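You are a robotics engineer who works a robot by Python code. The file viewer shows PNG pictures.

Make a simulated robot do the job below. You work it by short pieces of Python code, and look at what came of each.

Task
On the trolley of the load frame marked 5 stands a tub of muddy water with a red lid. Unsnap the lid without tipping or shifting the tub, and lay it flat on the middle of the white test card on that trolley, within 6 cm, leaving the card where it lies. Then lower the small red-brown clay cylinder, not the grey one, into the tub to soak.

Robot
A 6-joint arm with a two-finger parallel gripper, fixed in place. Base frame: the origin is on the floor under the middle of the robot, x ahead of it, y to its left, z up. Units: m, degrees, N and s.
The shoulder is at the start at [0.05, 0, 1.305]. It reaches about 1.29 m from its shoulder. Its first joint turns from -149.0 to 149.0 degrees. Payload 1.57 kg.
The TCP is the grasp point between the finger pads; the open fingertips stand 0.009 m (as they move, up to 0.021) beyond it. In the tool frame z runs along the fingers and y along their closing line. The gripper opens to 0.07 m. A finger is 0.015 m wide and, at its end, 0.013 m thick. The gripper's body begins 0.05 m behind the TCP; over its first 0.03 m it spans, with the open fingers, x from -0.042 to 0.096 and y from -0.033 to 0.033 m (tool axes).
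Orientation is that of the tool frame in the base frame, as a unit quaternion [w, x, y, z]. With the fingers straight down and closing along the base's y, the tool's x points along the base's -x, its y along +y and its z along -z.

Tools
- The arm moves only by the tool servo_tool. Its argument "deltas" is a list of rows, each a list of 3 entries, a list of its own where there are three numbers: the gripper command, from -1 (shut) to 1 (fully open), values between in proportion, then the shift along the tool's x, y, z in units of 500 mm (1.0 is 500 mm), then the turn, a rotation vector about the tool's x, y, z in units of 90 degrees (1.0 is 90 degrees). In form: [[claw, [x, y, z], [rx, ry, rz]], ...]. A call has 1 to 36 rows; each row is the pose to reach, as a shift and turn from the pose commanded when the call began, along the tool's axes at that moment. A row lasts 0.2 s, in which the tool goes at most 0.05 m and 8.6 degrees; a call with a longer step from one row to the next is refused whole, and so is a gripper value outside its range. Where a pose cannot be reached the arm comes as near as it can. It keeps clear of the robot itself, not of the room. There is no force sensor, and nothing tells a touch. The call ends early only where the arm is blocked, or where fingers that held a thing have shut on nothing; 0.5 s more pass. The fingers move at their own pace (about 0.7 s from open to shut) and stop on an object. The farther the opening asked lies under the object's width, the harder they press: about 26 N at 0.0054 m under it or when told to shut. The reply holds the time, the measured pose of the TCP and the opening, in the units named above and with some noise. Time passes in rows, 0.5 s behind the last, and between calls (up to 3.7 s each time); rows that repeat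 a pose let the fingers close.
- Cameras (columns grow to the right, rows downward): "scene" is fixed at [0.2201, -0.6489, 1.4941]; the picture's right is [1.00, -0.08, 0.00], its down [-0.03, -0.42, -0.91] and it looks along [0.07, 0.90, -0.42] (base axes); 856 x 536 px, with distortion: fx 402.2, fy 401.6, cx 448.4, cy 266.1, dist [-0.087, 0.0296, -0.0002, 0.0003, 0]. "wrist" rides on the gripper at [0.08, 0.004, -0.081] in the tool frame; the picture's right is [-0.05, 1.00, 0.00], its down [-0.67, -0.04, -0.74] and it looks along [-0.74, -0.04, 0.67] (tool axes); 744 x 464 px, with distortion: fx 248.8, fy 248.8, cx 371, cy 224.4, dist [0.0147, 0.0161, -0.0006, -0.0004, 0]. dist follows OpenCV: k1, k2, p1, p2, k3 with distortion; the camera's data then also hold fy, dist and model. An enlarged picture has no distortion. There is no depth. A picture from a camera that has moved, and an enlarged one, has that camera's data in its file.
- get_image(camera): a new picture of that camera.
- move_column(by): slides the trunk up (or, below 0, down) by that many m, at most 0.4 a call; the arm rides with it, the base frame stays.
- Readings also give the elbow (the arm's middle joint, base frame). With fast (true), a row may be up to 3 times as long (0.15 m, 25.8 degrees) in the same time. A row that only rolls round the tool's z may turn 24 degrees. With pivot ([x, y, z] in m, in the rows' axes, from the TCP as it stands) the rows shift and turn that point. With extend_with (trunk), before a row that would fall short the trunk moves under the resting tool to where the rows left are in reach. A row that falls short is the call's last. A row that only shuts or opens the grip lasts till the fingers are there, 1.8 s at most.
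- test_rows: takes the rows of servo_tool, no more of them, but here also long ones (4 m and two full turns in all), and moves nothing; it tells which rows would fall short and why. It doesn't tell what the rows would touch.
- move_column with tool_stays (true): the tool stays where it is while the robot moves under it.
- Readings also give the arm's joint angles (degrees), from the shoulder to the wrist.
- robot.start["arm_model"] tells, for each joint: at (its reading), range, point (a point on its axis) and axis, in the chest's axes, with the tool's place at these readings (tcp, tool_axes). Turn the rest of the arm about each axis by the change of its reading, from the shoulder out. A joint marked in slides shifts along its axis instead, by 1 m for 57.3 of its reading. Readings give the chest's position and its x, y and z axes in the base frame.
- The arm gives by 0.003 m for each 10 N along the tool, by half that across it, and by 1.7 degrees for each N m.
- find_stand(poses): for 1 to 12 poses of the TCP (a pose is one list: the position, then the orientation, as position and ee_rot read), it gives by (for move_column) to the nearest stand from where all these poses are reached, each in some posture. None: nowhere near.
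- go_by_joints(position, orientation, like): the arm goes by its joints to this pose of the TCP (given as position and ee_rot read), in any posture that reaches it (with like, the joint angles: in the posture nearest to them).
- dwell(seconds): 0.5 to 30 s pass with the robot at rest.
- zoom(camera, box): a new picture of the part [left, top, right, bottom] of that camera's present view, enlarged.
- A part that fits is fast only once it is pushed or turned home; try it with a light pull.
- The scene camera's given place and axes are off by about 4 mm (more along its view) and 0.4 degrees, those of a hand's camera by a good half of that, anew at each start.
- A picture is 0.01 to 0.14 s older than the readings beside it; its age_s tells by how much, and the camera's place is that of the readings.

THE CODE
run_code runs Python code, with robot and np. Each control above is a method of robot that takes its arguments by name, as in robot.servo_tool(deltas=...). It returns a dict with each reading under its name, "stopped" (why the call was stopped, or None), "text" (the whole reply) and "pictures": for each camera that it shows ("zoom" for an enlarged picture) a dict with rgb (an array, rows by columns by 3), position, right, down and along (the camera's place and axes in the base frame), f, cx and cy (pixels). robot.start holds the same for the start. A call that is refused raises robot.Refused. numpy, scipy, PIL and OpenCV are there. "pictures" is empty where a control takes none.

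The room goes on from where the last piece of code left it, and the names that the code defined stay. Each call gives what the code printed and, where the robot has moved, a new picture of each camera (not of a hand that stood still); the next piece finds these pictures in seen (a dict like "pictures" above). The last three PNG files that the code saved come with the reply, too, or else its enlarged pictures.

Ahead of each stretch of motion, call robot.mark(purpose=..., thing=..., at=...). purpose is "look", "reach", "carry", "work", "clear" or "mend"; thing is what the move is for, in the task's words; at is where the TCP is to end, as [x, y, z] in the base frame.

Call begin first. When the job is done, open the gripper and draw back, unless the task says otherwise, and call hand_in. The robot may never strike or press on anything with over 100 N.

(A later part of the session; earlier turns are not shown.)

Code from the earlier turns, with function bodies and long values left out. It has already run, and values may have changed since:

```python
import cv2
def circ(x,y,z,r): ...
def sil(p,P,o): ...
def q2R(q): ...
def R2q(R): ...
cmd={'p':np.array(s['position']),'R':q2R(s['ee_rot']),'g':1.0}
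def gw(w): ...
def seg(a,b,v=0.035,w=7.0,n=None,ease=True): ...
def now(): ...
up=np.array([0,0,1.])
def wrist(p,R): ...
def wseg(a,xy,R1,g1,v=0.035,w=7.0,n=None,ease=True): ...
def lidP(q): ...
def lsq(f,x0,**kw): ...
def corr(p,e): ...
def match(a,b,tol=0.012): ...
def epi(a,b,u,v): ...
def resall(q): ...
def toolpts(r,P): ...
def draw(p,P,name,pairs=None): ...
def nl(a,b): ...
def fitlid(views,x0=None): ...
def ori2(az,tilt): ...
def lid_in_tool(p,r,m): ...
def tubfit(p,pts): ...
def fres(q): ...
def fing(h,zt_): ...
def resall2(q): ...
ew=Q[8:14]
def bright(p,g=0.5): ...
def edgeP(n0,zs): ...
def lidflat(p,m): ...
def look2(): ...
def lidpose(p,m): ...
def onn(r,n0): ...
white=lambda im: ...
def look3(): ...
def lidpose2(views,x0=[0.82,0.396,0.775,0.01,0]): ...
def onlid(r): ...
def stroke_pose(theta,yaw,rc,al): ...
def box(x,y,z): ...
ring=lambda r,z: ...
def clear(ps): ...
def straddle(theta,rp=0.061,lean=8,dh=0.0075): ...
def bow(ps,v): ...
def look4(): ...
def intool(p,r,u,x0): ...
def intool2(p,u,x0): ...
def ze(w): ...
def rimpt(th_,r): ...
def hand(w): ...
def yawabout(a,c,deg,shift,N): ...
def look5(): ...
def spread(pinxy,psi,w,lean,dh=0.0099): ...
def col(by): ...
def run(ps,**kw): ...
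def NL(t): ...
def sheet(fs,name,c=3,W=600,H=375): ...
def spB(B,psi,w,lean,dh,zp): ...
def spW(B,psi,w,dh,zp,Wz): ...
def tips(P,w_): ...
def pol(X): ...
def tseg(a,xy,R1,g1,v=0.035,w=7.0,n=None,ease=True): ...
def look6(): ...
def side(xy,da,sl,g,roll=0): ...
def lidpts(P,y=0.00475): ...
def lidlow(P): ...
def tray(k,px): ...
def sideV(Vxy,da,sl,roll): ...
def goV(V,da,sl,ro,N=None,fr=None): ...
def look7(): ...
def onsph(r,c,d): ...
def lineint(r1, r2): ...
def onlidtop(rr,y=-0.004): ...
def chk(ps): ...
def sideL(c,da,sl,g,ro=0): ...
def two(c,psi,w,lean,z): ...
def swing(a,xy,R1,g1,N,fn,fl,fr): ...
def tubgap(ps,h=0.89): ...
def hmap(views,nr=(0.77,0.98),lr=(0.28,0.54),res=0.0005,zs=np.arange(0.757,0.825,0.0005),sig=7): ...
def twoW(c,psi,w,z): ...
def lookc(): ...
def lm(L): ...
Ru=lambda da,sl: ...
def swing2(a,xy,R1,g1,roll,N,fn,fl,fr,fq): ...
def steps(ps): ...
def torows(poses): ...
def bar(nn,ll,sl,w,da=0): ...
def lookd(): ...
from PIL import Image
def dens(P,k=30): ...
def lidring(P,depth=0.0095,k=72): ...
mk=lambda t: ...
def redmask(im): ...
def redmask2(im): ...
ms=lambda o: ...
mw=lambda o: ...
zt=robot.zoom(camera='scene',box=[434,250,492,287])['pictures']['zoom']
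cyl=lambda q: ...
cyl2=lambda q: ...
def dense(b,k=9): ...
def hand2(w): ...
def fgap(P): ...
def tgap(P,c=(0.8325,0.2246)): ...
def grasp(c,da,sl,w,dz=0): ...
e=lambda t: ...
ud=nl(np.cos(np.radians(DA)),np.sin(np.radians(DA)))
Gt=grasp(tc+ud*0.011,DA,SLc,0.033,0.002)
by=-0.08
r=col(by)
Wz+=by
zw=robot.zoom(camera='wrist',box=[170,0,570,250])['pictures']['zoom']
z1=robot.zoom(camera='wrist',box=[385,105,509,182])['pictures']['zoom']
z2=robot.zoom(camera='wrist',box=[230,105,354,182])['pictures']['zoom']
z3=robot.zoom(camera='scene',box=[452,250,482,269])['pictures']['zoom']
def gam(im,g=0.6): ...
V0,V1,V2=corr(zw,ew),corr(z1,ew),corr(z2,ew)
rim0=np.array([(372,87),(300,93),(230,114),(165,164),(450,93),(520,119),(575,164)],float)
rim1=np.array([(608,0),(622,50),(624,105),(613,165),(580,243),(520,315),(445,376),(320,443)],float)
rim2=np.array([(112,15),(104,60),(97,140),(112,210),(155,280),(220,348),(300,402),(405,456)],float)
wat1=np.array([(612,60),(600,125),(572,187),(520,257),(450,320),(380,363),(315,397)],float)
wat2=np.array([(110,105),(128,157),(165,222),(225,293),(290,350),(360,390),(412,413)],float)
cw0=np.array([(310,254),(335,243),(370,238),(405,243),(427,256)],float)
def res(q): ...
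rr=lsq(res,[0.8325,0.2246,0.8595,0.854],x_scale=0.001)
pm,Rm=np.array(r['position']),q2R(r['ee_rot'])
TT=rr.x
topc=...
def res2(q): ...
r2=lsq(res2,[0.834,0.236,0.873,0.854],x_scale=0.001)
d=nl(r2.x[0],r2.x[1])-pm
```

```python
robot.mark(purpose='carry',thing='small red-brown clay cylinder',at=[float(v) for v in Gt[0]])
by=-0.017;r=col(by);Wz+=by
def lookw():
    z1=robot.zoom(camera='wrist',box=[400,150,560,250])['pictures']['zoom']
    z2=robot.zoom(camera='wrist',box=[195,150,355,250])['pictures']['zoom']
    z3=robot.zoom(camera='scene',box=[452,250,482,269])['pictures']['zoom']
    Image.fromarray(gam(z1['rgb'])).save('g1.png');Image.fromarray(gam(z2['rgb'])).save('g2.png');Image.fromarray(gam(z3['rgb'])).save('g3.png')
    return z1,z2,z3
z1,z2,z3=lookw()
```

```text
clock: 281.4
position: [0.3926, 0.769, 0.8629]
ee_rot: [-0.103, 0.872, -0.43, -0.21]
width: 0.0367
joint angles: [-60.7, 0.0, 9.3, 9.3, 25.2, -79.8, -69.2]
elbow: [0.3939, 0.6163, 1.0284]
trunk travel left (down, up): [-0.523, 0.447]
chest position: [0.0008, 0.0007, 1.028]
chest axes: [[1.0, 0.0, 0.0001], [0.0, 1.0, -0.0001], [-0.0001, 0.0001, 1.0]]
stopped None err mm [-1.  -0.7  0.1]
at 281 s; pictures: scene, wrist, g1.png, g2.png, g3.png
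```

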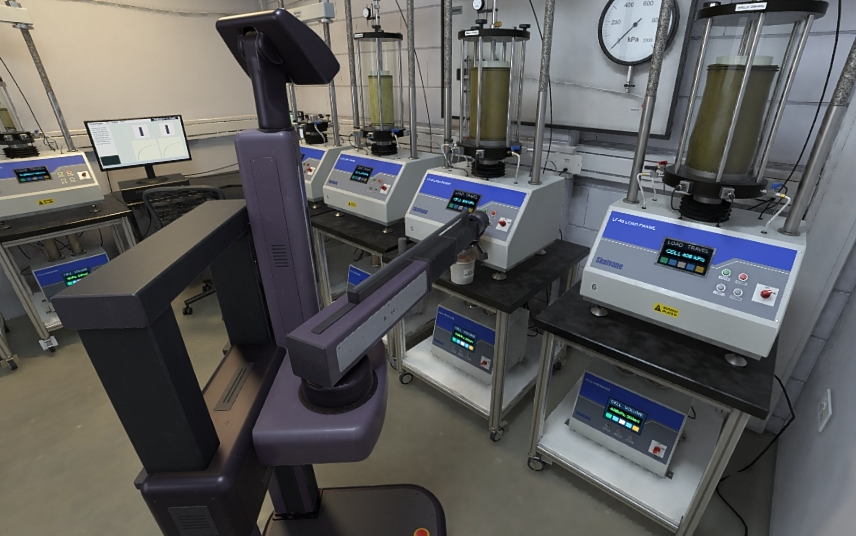

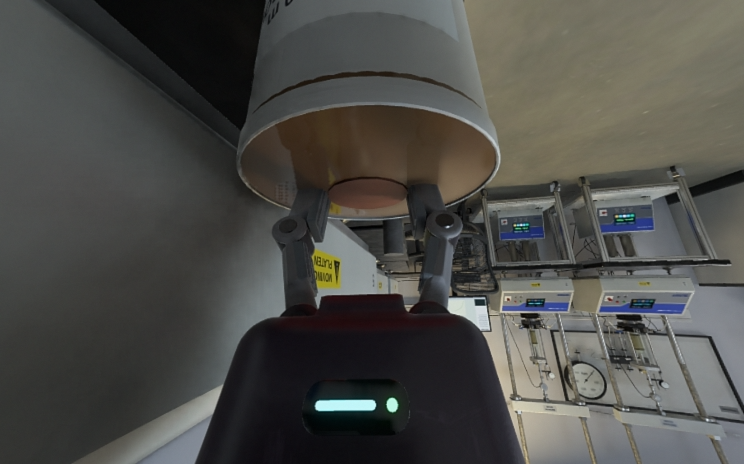

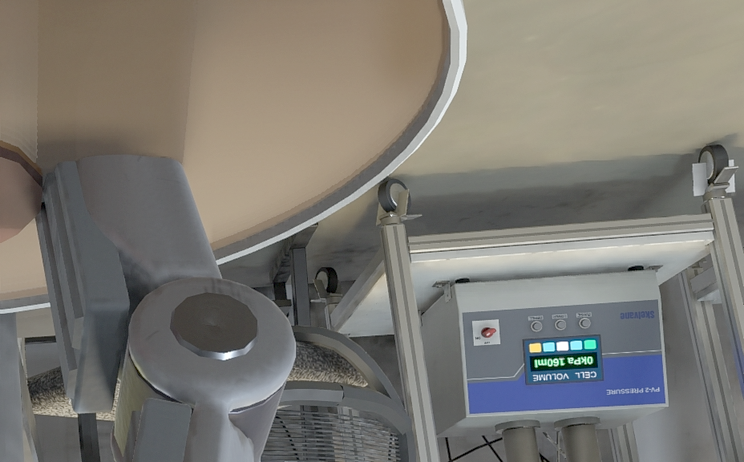

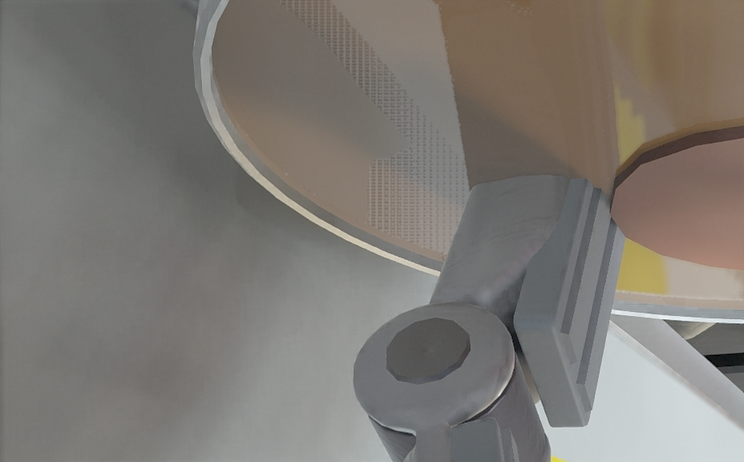

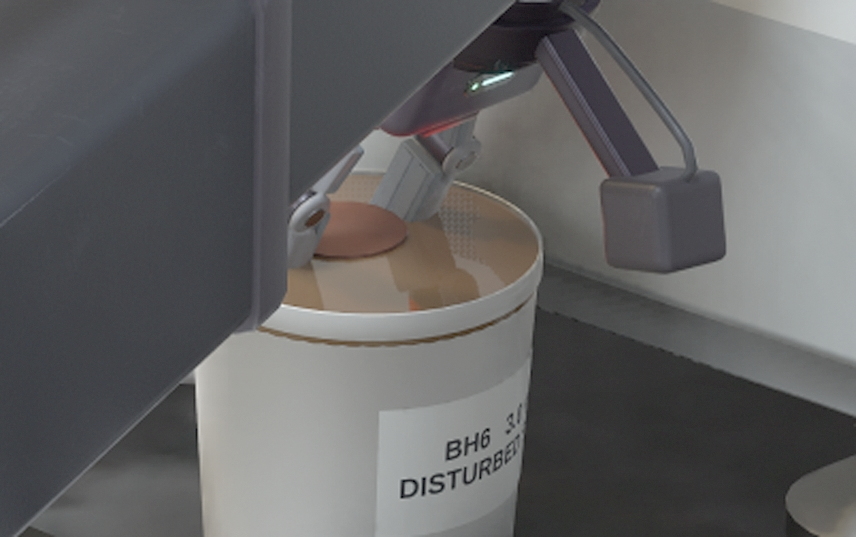

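```python
robot.mark(purpose='carry',thing='small red-brown clay cylinder',at=[float(v) for v in Gt[0]])
by=-0.0178;r=col(by);Wz+=by
zw=robot.zoom(camera='wrist',box=[210,110,530,310])['pictures']['zoom']
z3=robot.zoom(camera='scene',box=[430,246,498,289])['pictures']['zoom']
Image.fromarray(gam(zw['rgb'])).save('g1.png');Image.fromarray(gam(z3['rgb'])).save('g3.png')
```

```text
clock: 282.1
position: [0.3934, 0.7695, 0.8456]
ee_rot: [-0.104, 0.872, -0.431, -0.21]
width: 0.0367
joint angles: [-60.6, 0.0, 9.3, 9.3, 25.3, -79.7, -69.2]
elbow: [0.3937, 0.6148, 1.0105]
trunk travel left (down, up): [-0.505, 0.465]
chest position: [-0.0012, -0.0003, 1.0098]
chest axes: [[1.0, 0.0, 0.0005], [0.0, 1.0, 0.0005], [-0.0005, -0.0005, 1.0]]
stopped None err mm [-0.2 -0.2  0.6]
at 282 s; pictures: scene, wrist, g1.png, g3.png
```

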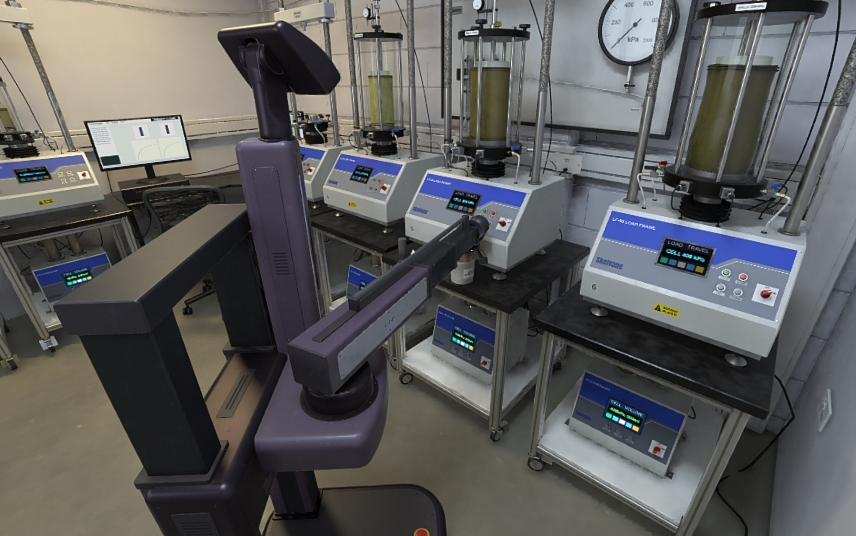

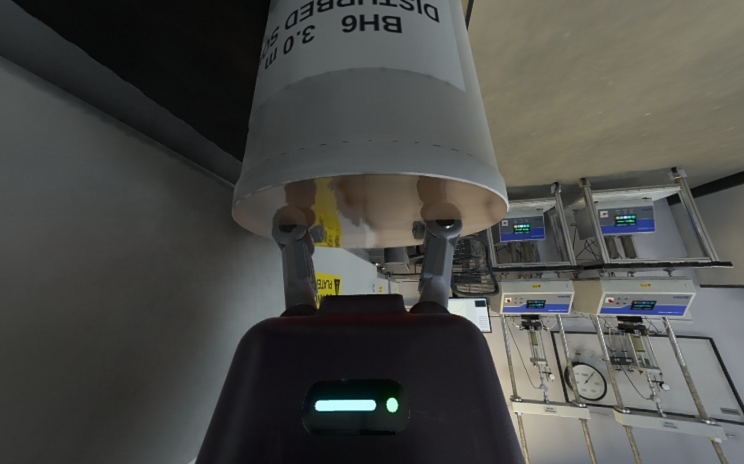

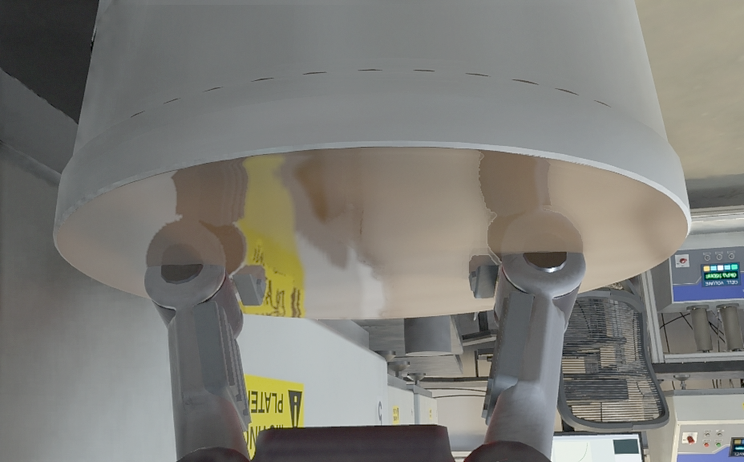

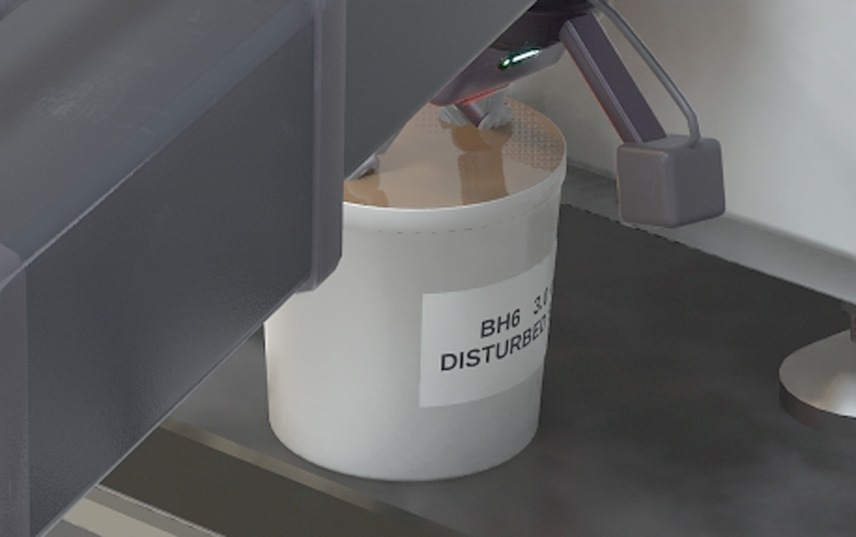

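```python
robot.mark(purpose='clear',thing='small red-brown clay cylinder',at=[float(v) for v in cmd['p']+up*0.10])
r=run([(cmd['p'].copy(),cmd['R'],gw(0.046))])
by=0.10;r=col(by);Wz+=by
zw=robot.zoom(camera='wrist',box=[190,0,550,224])['pictures']['zoom']
z3=robot.zoom(camera='scene',box=[425,246,503,295])['pictures']['zoom']
Image.fromarray(gam(zw['rgb'])).save('g1.png');Image.fromarray(gam(z3['rgb'])).save('g3.png')
```

```text
clock: 282.8
position: [0.3936, 0.7693, 0.8431]
ee_rot: [-0.103, 0.872, -0.43, -0.211]
width: 0.0459
joint angles: [-60.6, 0.0, 9.3, 9.3, 25.3, -79.8, -69.2]
elbow: [0.3937, 0.6148, 1.0105]
joints allow a turn about the tool's z of: [240.0, -100.0]
trunk travel left (down, up): [-0.505, 0.465]
chest position: [-0.0006, -0.0004, 1.0094]
chest axes: [[1.0, 0.0, 0.0002], [0.0, 1.0, 0.0], [-0.0002, 0.0, 1.0]]
stopped None err mm [-0.  -0.4 -1.9] deg [-0.11 -0.15  0.02]
clock: 284.4
position: [0.3922, 0.7709, 0.9446]
ee_rot: [-0.103, 0.872, -0.43, -0.21]
width: 0.0459
joint angles: [-60.6, 0.0, 9.3, 9.3, 25.2, -79.8, -69.2]
elbow: [0.3964, 0.6186, 1.1078]
trunk travel left (down, up): [-0.605, 0.365]
chest position: [-0.0007, -0.0002, 1.1101]
chest axes: [[1.0, 0.0, 0.0001], [0.0, 1.0, -0.0002], [-0.0001, 0.0002, 1.0]]
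stopped None err mm [-1.4  1.2 -0.4]
at 284 s; pictures: scene, wrist, g1.png, g3.png
```

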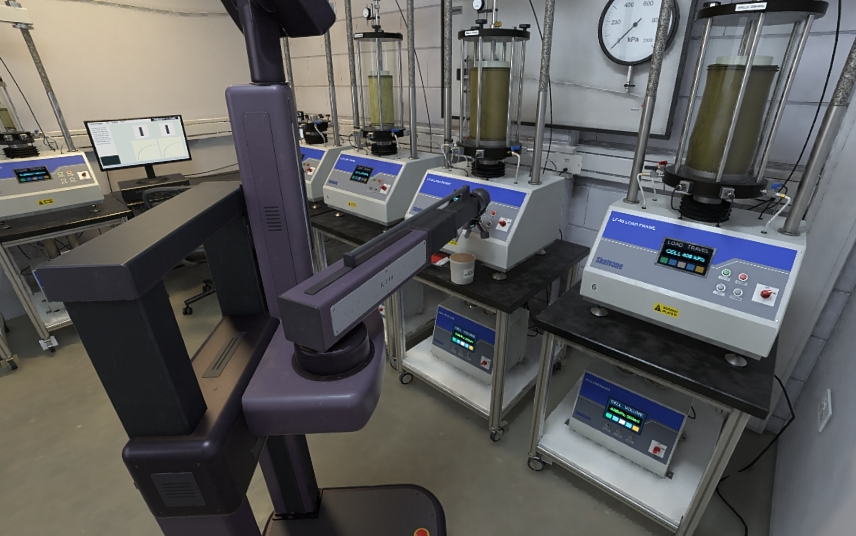

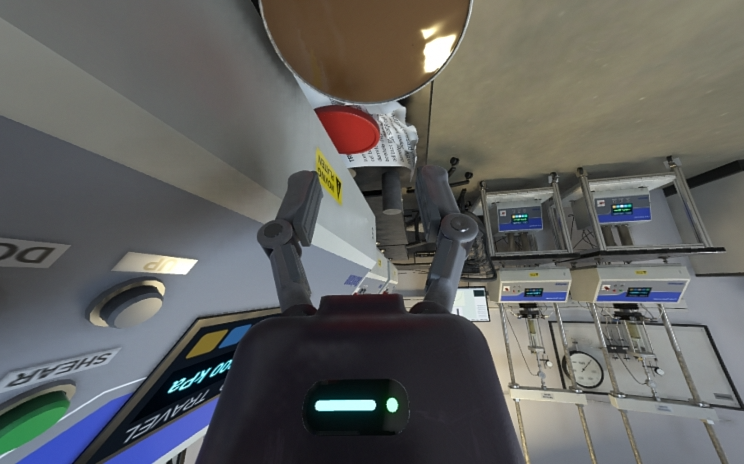

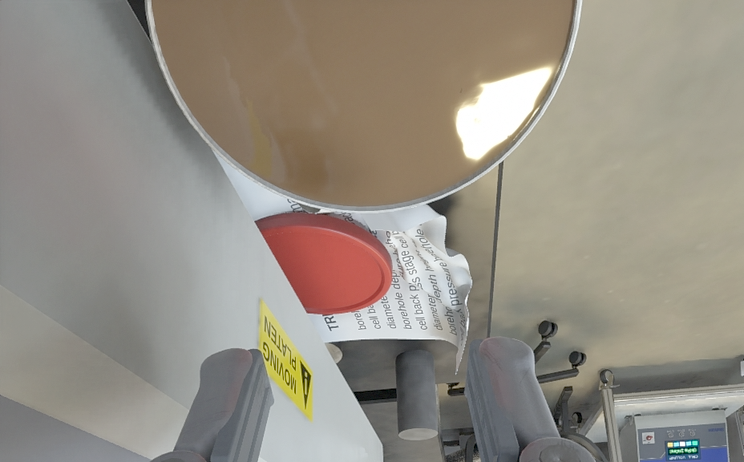

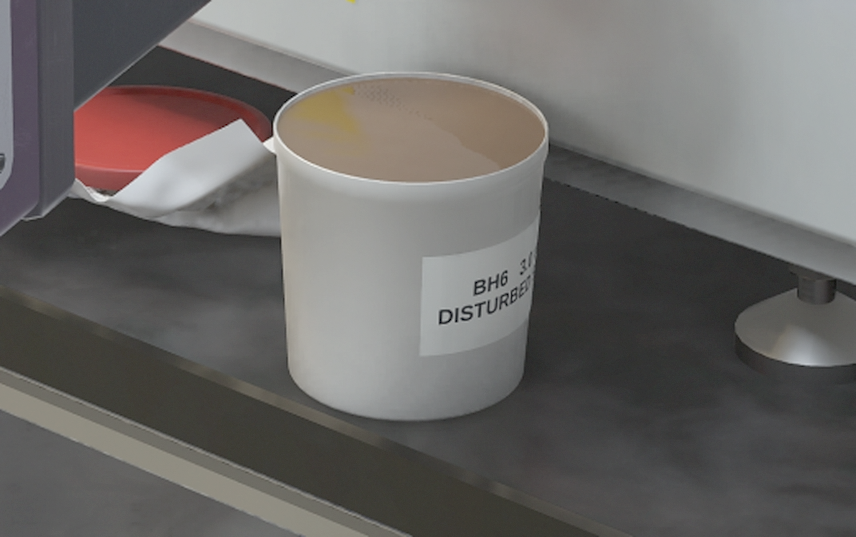

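```python
tgt=nl(0.70,0.26)
ps=tseg(now(),tgt,cmd['R'],1.0,v=0.03);chk(ps)
robot.mark(purpose='clear',thing='tub of muddy water',at=[float(v) for v in ps[-1][0]])
r=run(ps)
zt2=robot.zoom(camera='scene',box=[434,250,492,287])['pictures']['zoom']
zf2=robot.zoom(camera='scene',box=[380,130,660,310])['pictures']['zoom']
zw=robot.zoom(camera='wrist',box=[100,0,420,250])['pictures']['zoom']
g=lambda im:cv2.cvtColor(im,cv2.COLOR_RGB2GRAY).astype(np.float32)
print('tub shift px',cv2.phaseCorrelate(g(zt['rgb'])[220:520,240:620],g(zt2['rgb'])[220:520,240:620],cv2.createHanningWindow((380,300),cv2.CV_32F)))
```

```text
6 every row is in reach
clock: 286.3
position: [0.2815, 0.6917, 0.9453]
ee_rot: [-0.104, 0.872, -0.431, -0.209]
width: 0.0697
joint angles: [-65.6, 0.0, 5.9, 5.9, 24.2, -77.5, -64.5]
elbow: [0.2904, 0.5324, 1.1121]
joints allow a turn about the tool's z of: [230.0, -100.0]
trunk travel left (down, up): [-0.605, 0.365]
chest position: [-0.0008, -0.0003, 1.1099]
chest axes: [[1.0, 0.0, 0.0002], [0.0, 1.0, -0.0001], [-0.0002, 0.0001, 1.0]]
stopped None err mm [ 0.3 -0.   0.3] deg [0.12 0.01 0.08]
tub shift px ((0.027333013349959856, -0.004884229884083879), 0.9250015098518796)
at 286 s; pictures: scene, wrist, 760_zoom.png, 761_zoom.png, 762_zoom.png
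```

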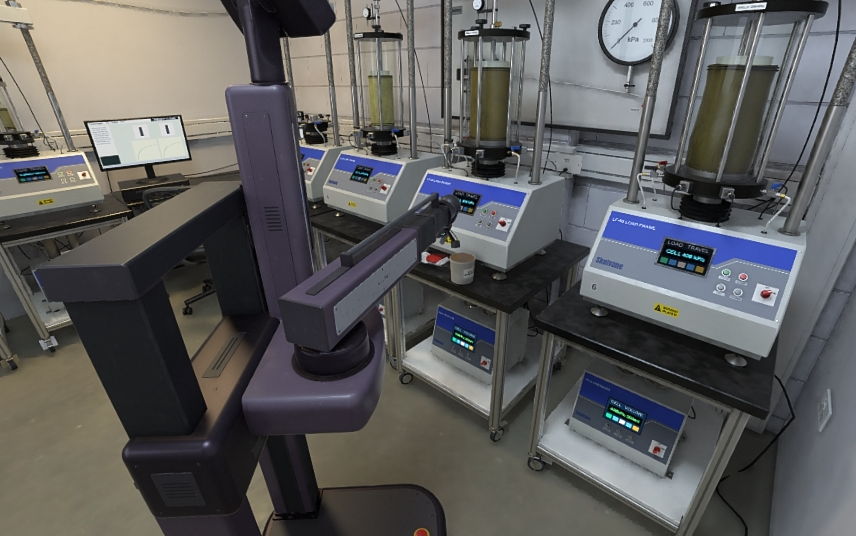

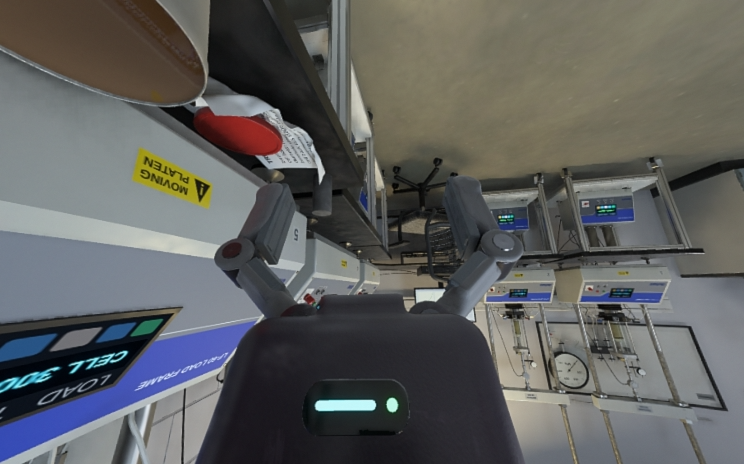

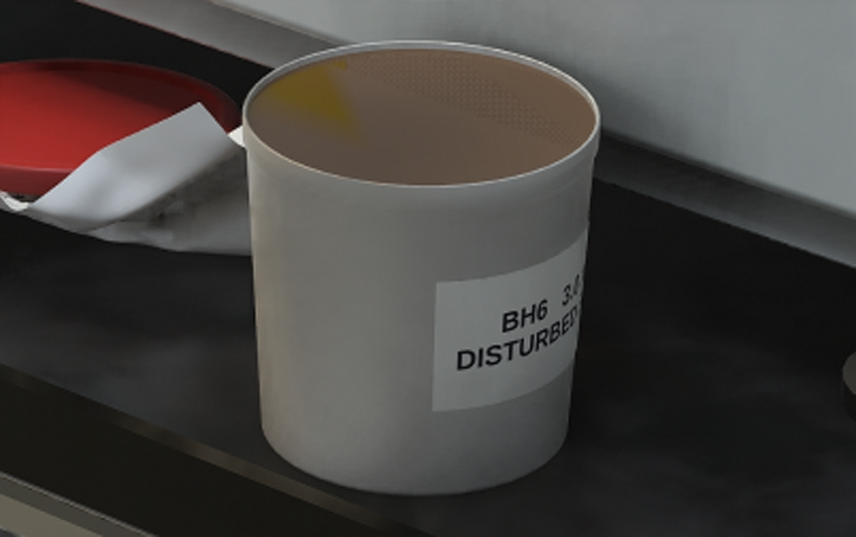

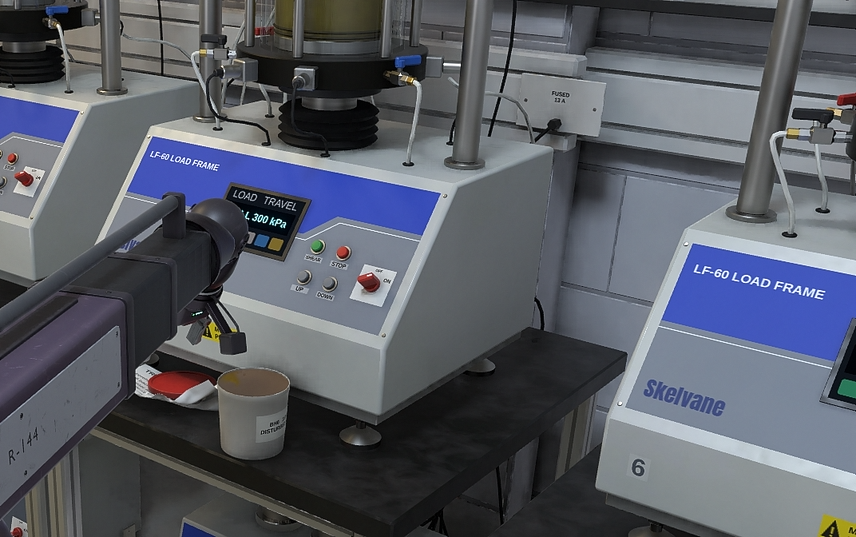

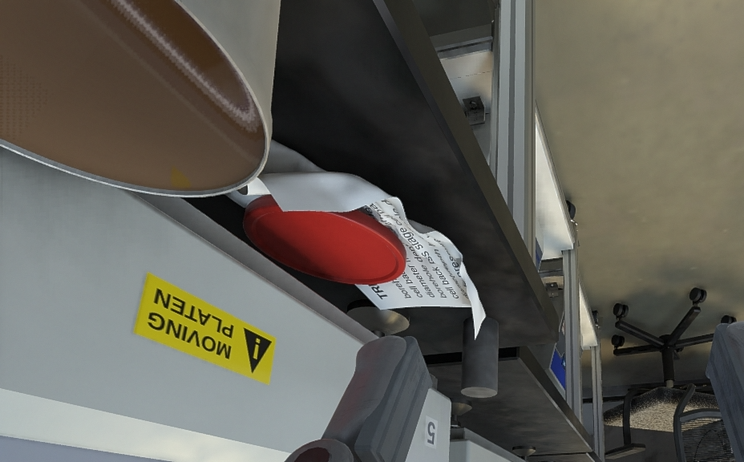

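Request:
hand_in()

```text
Handed in.
```

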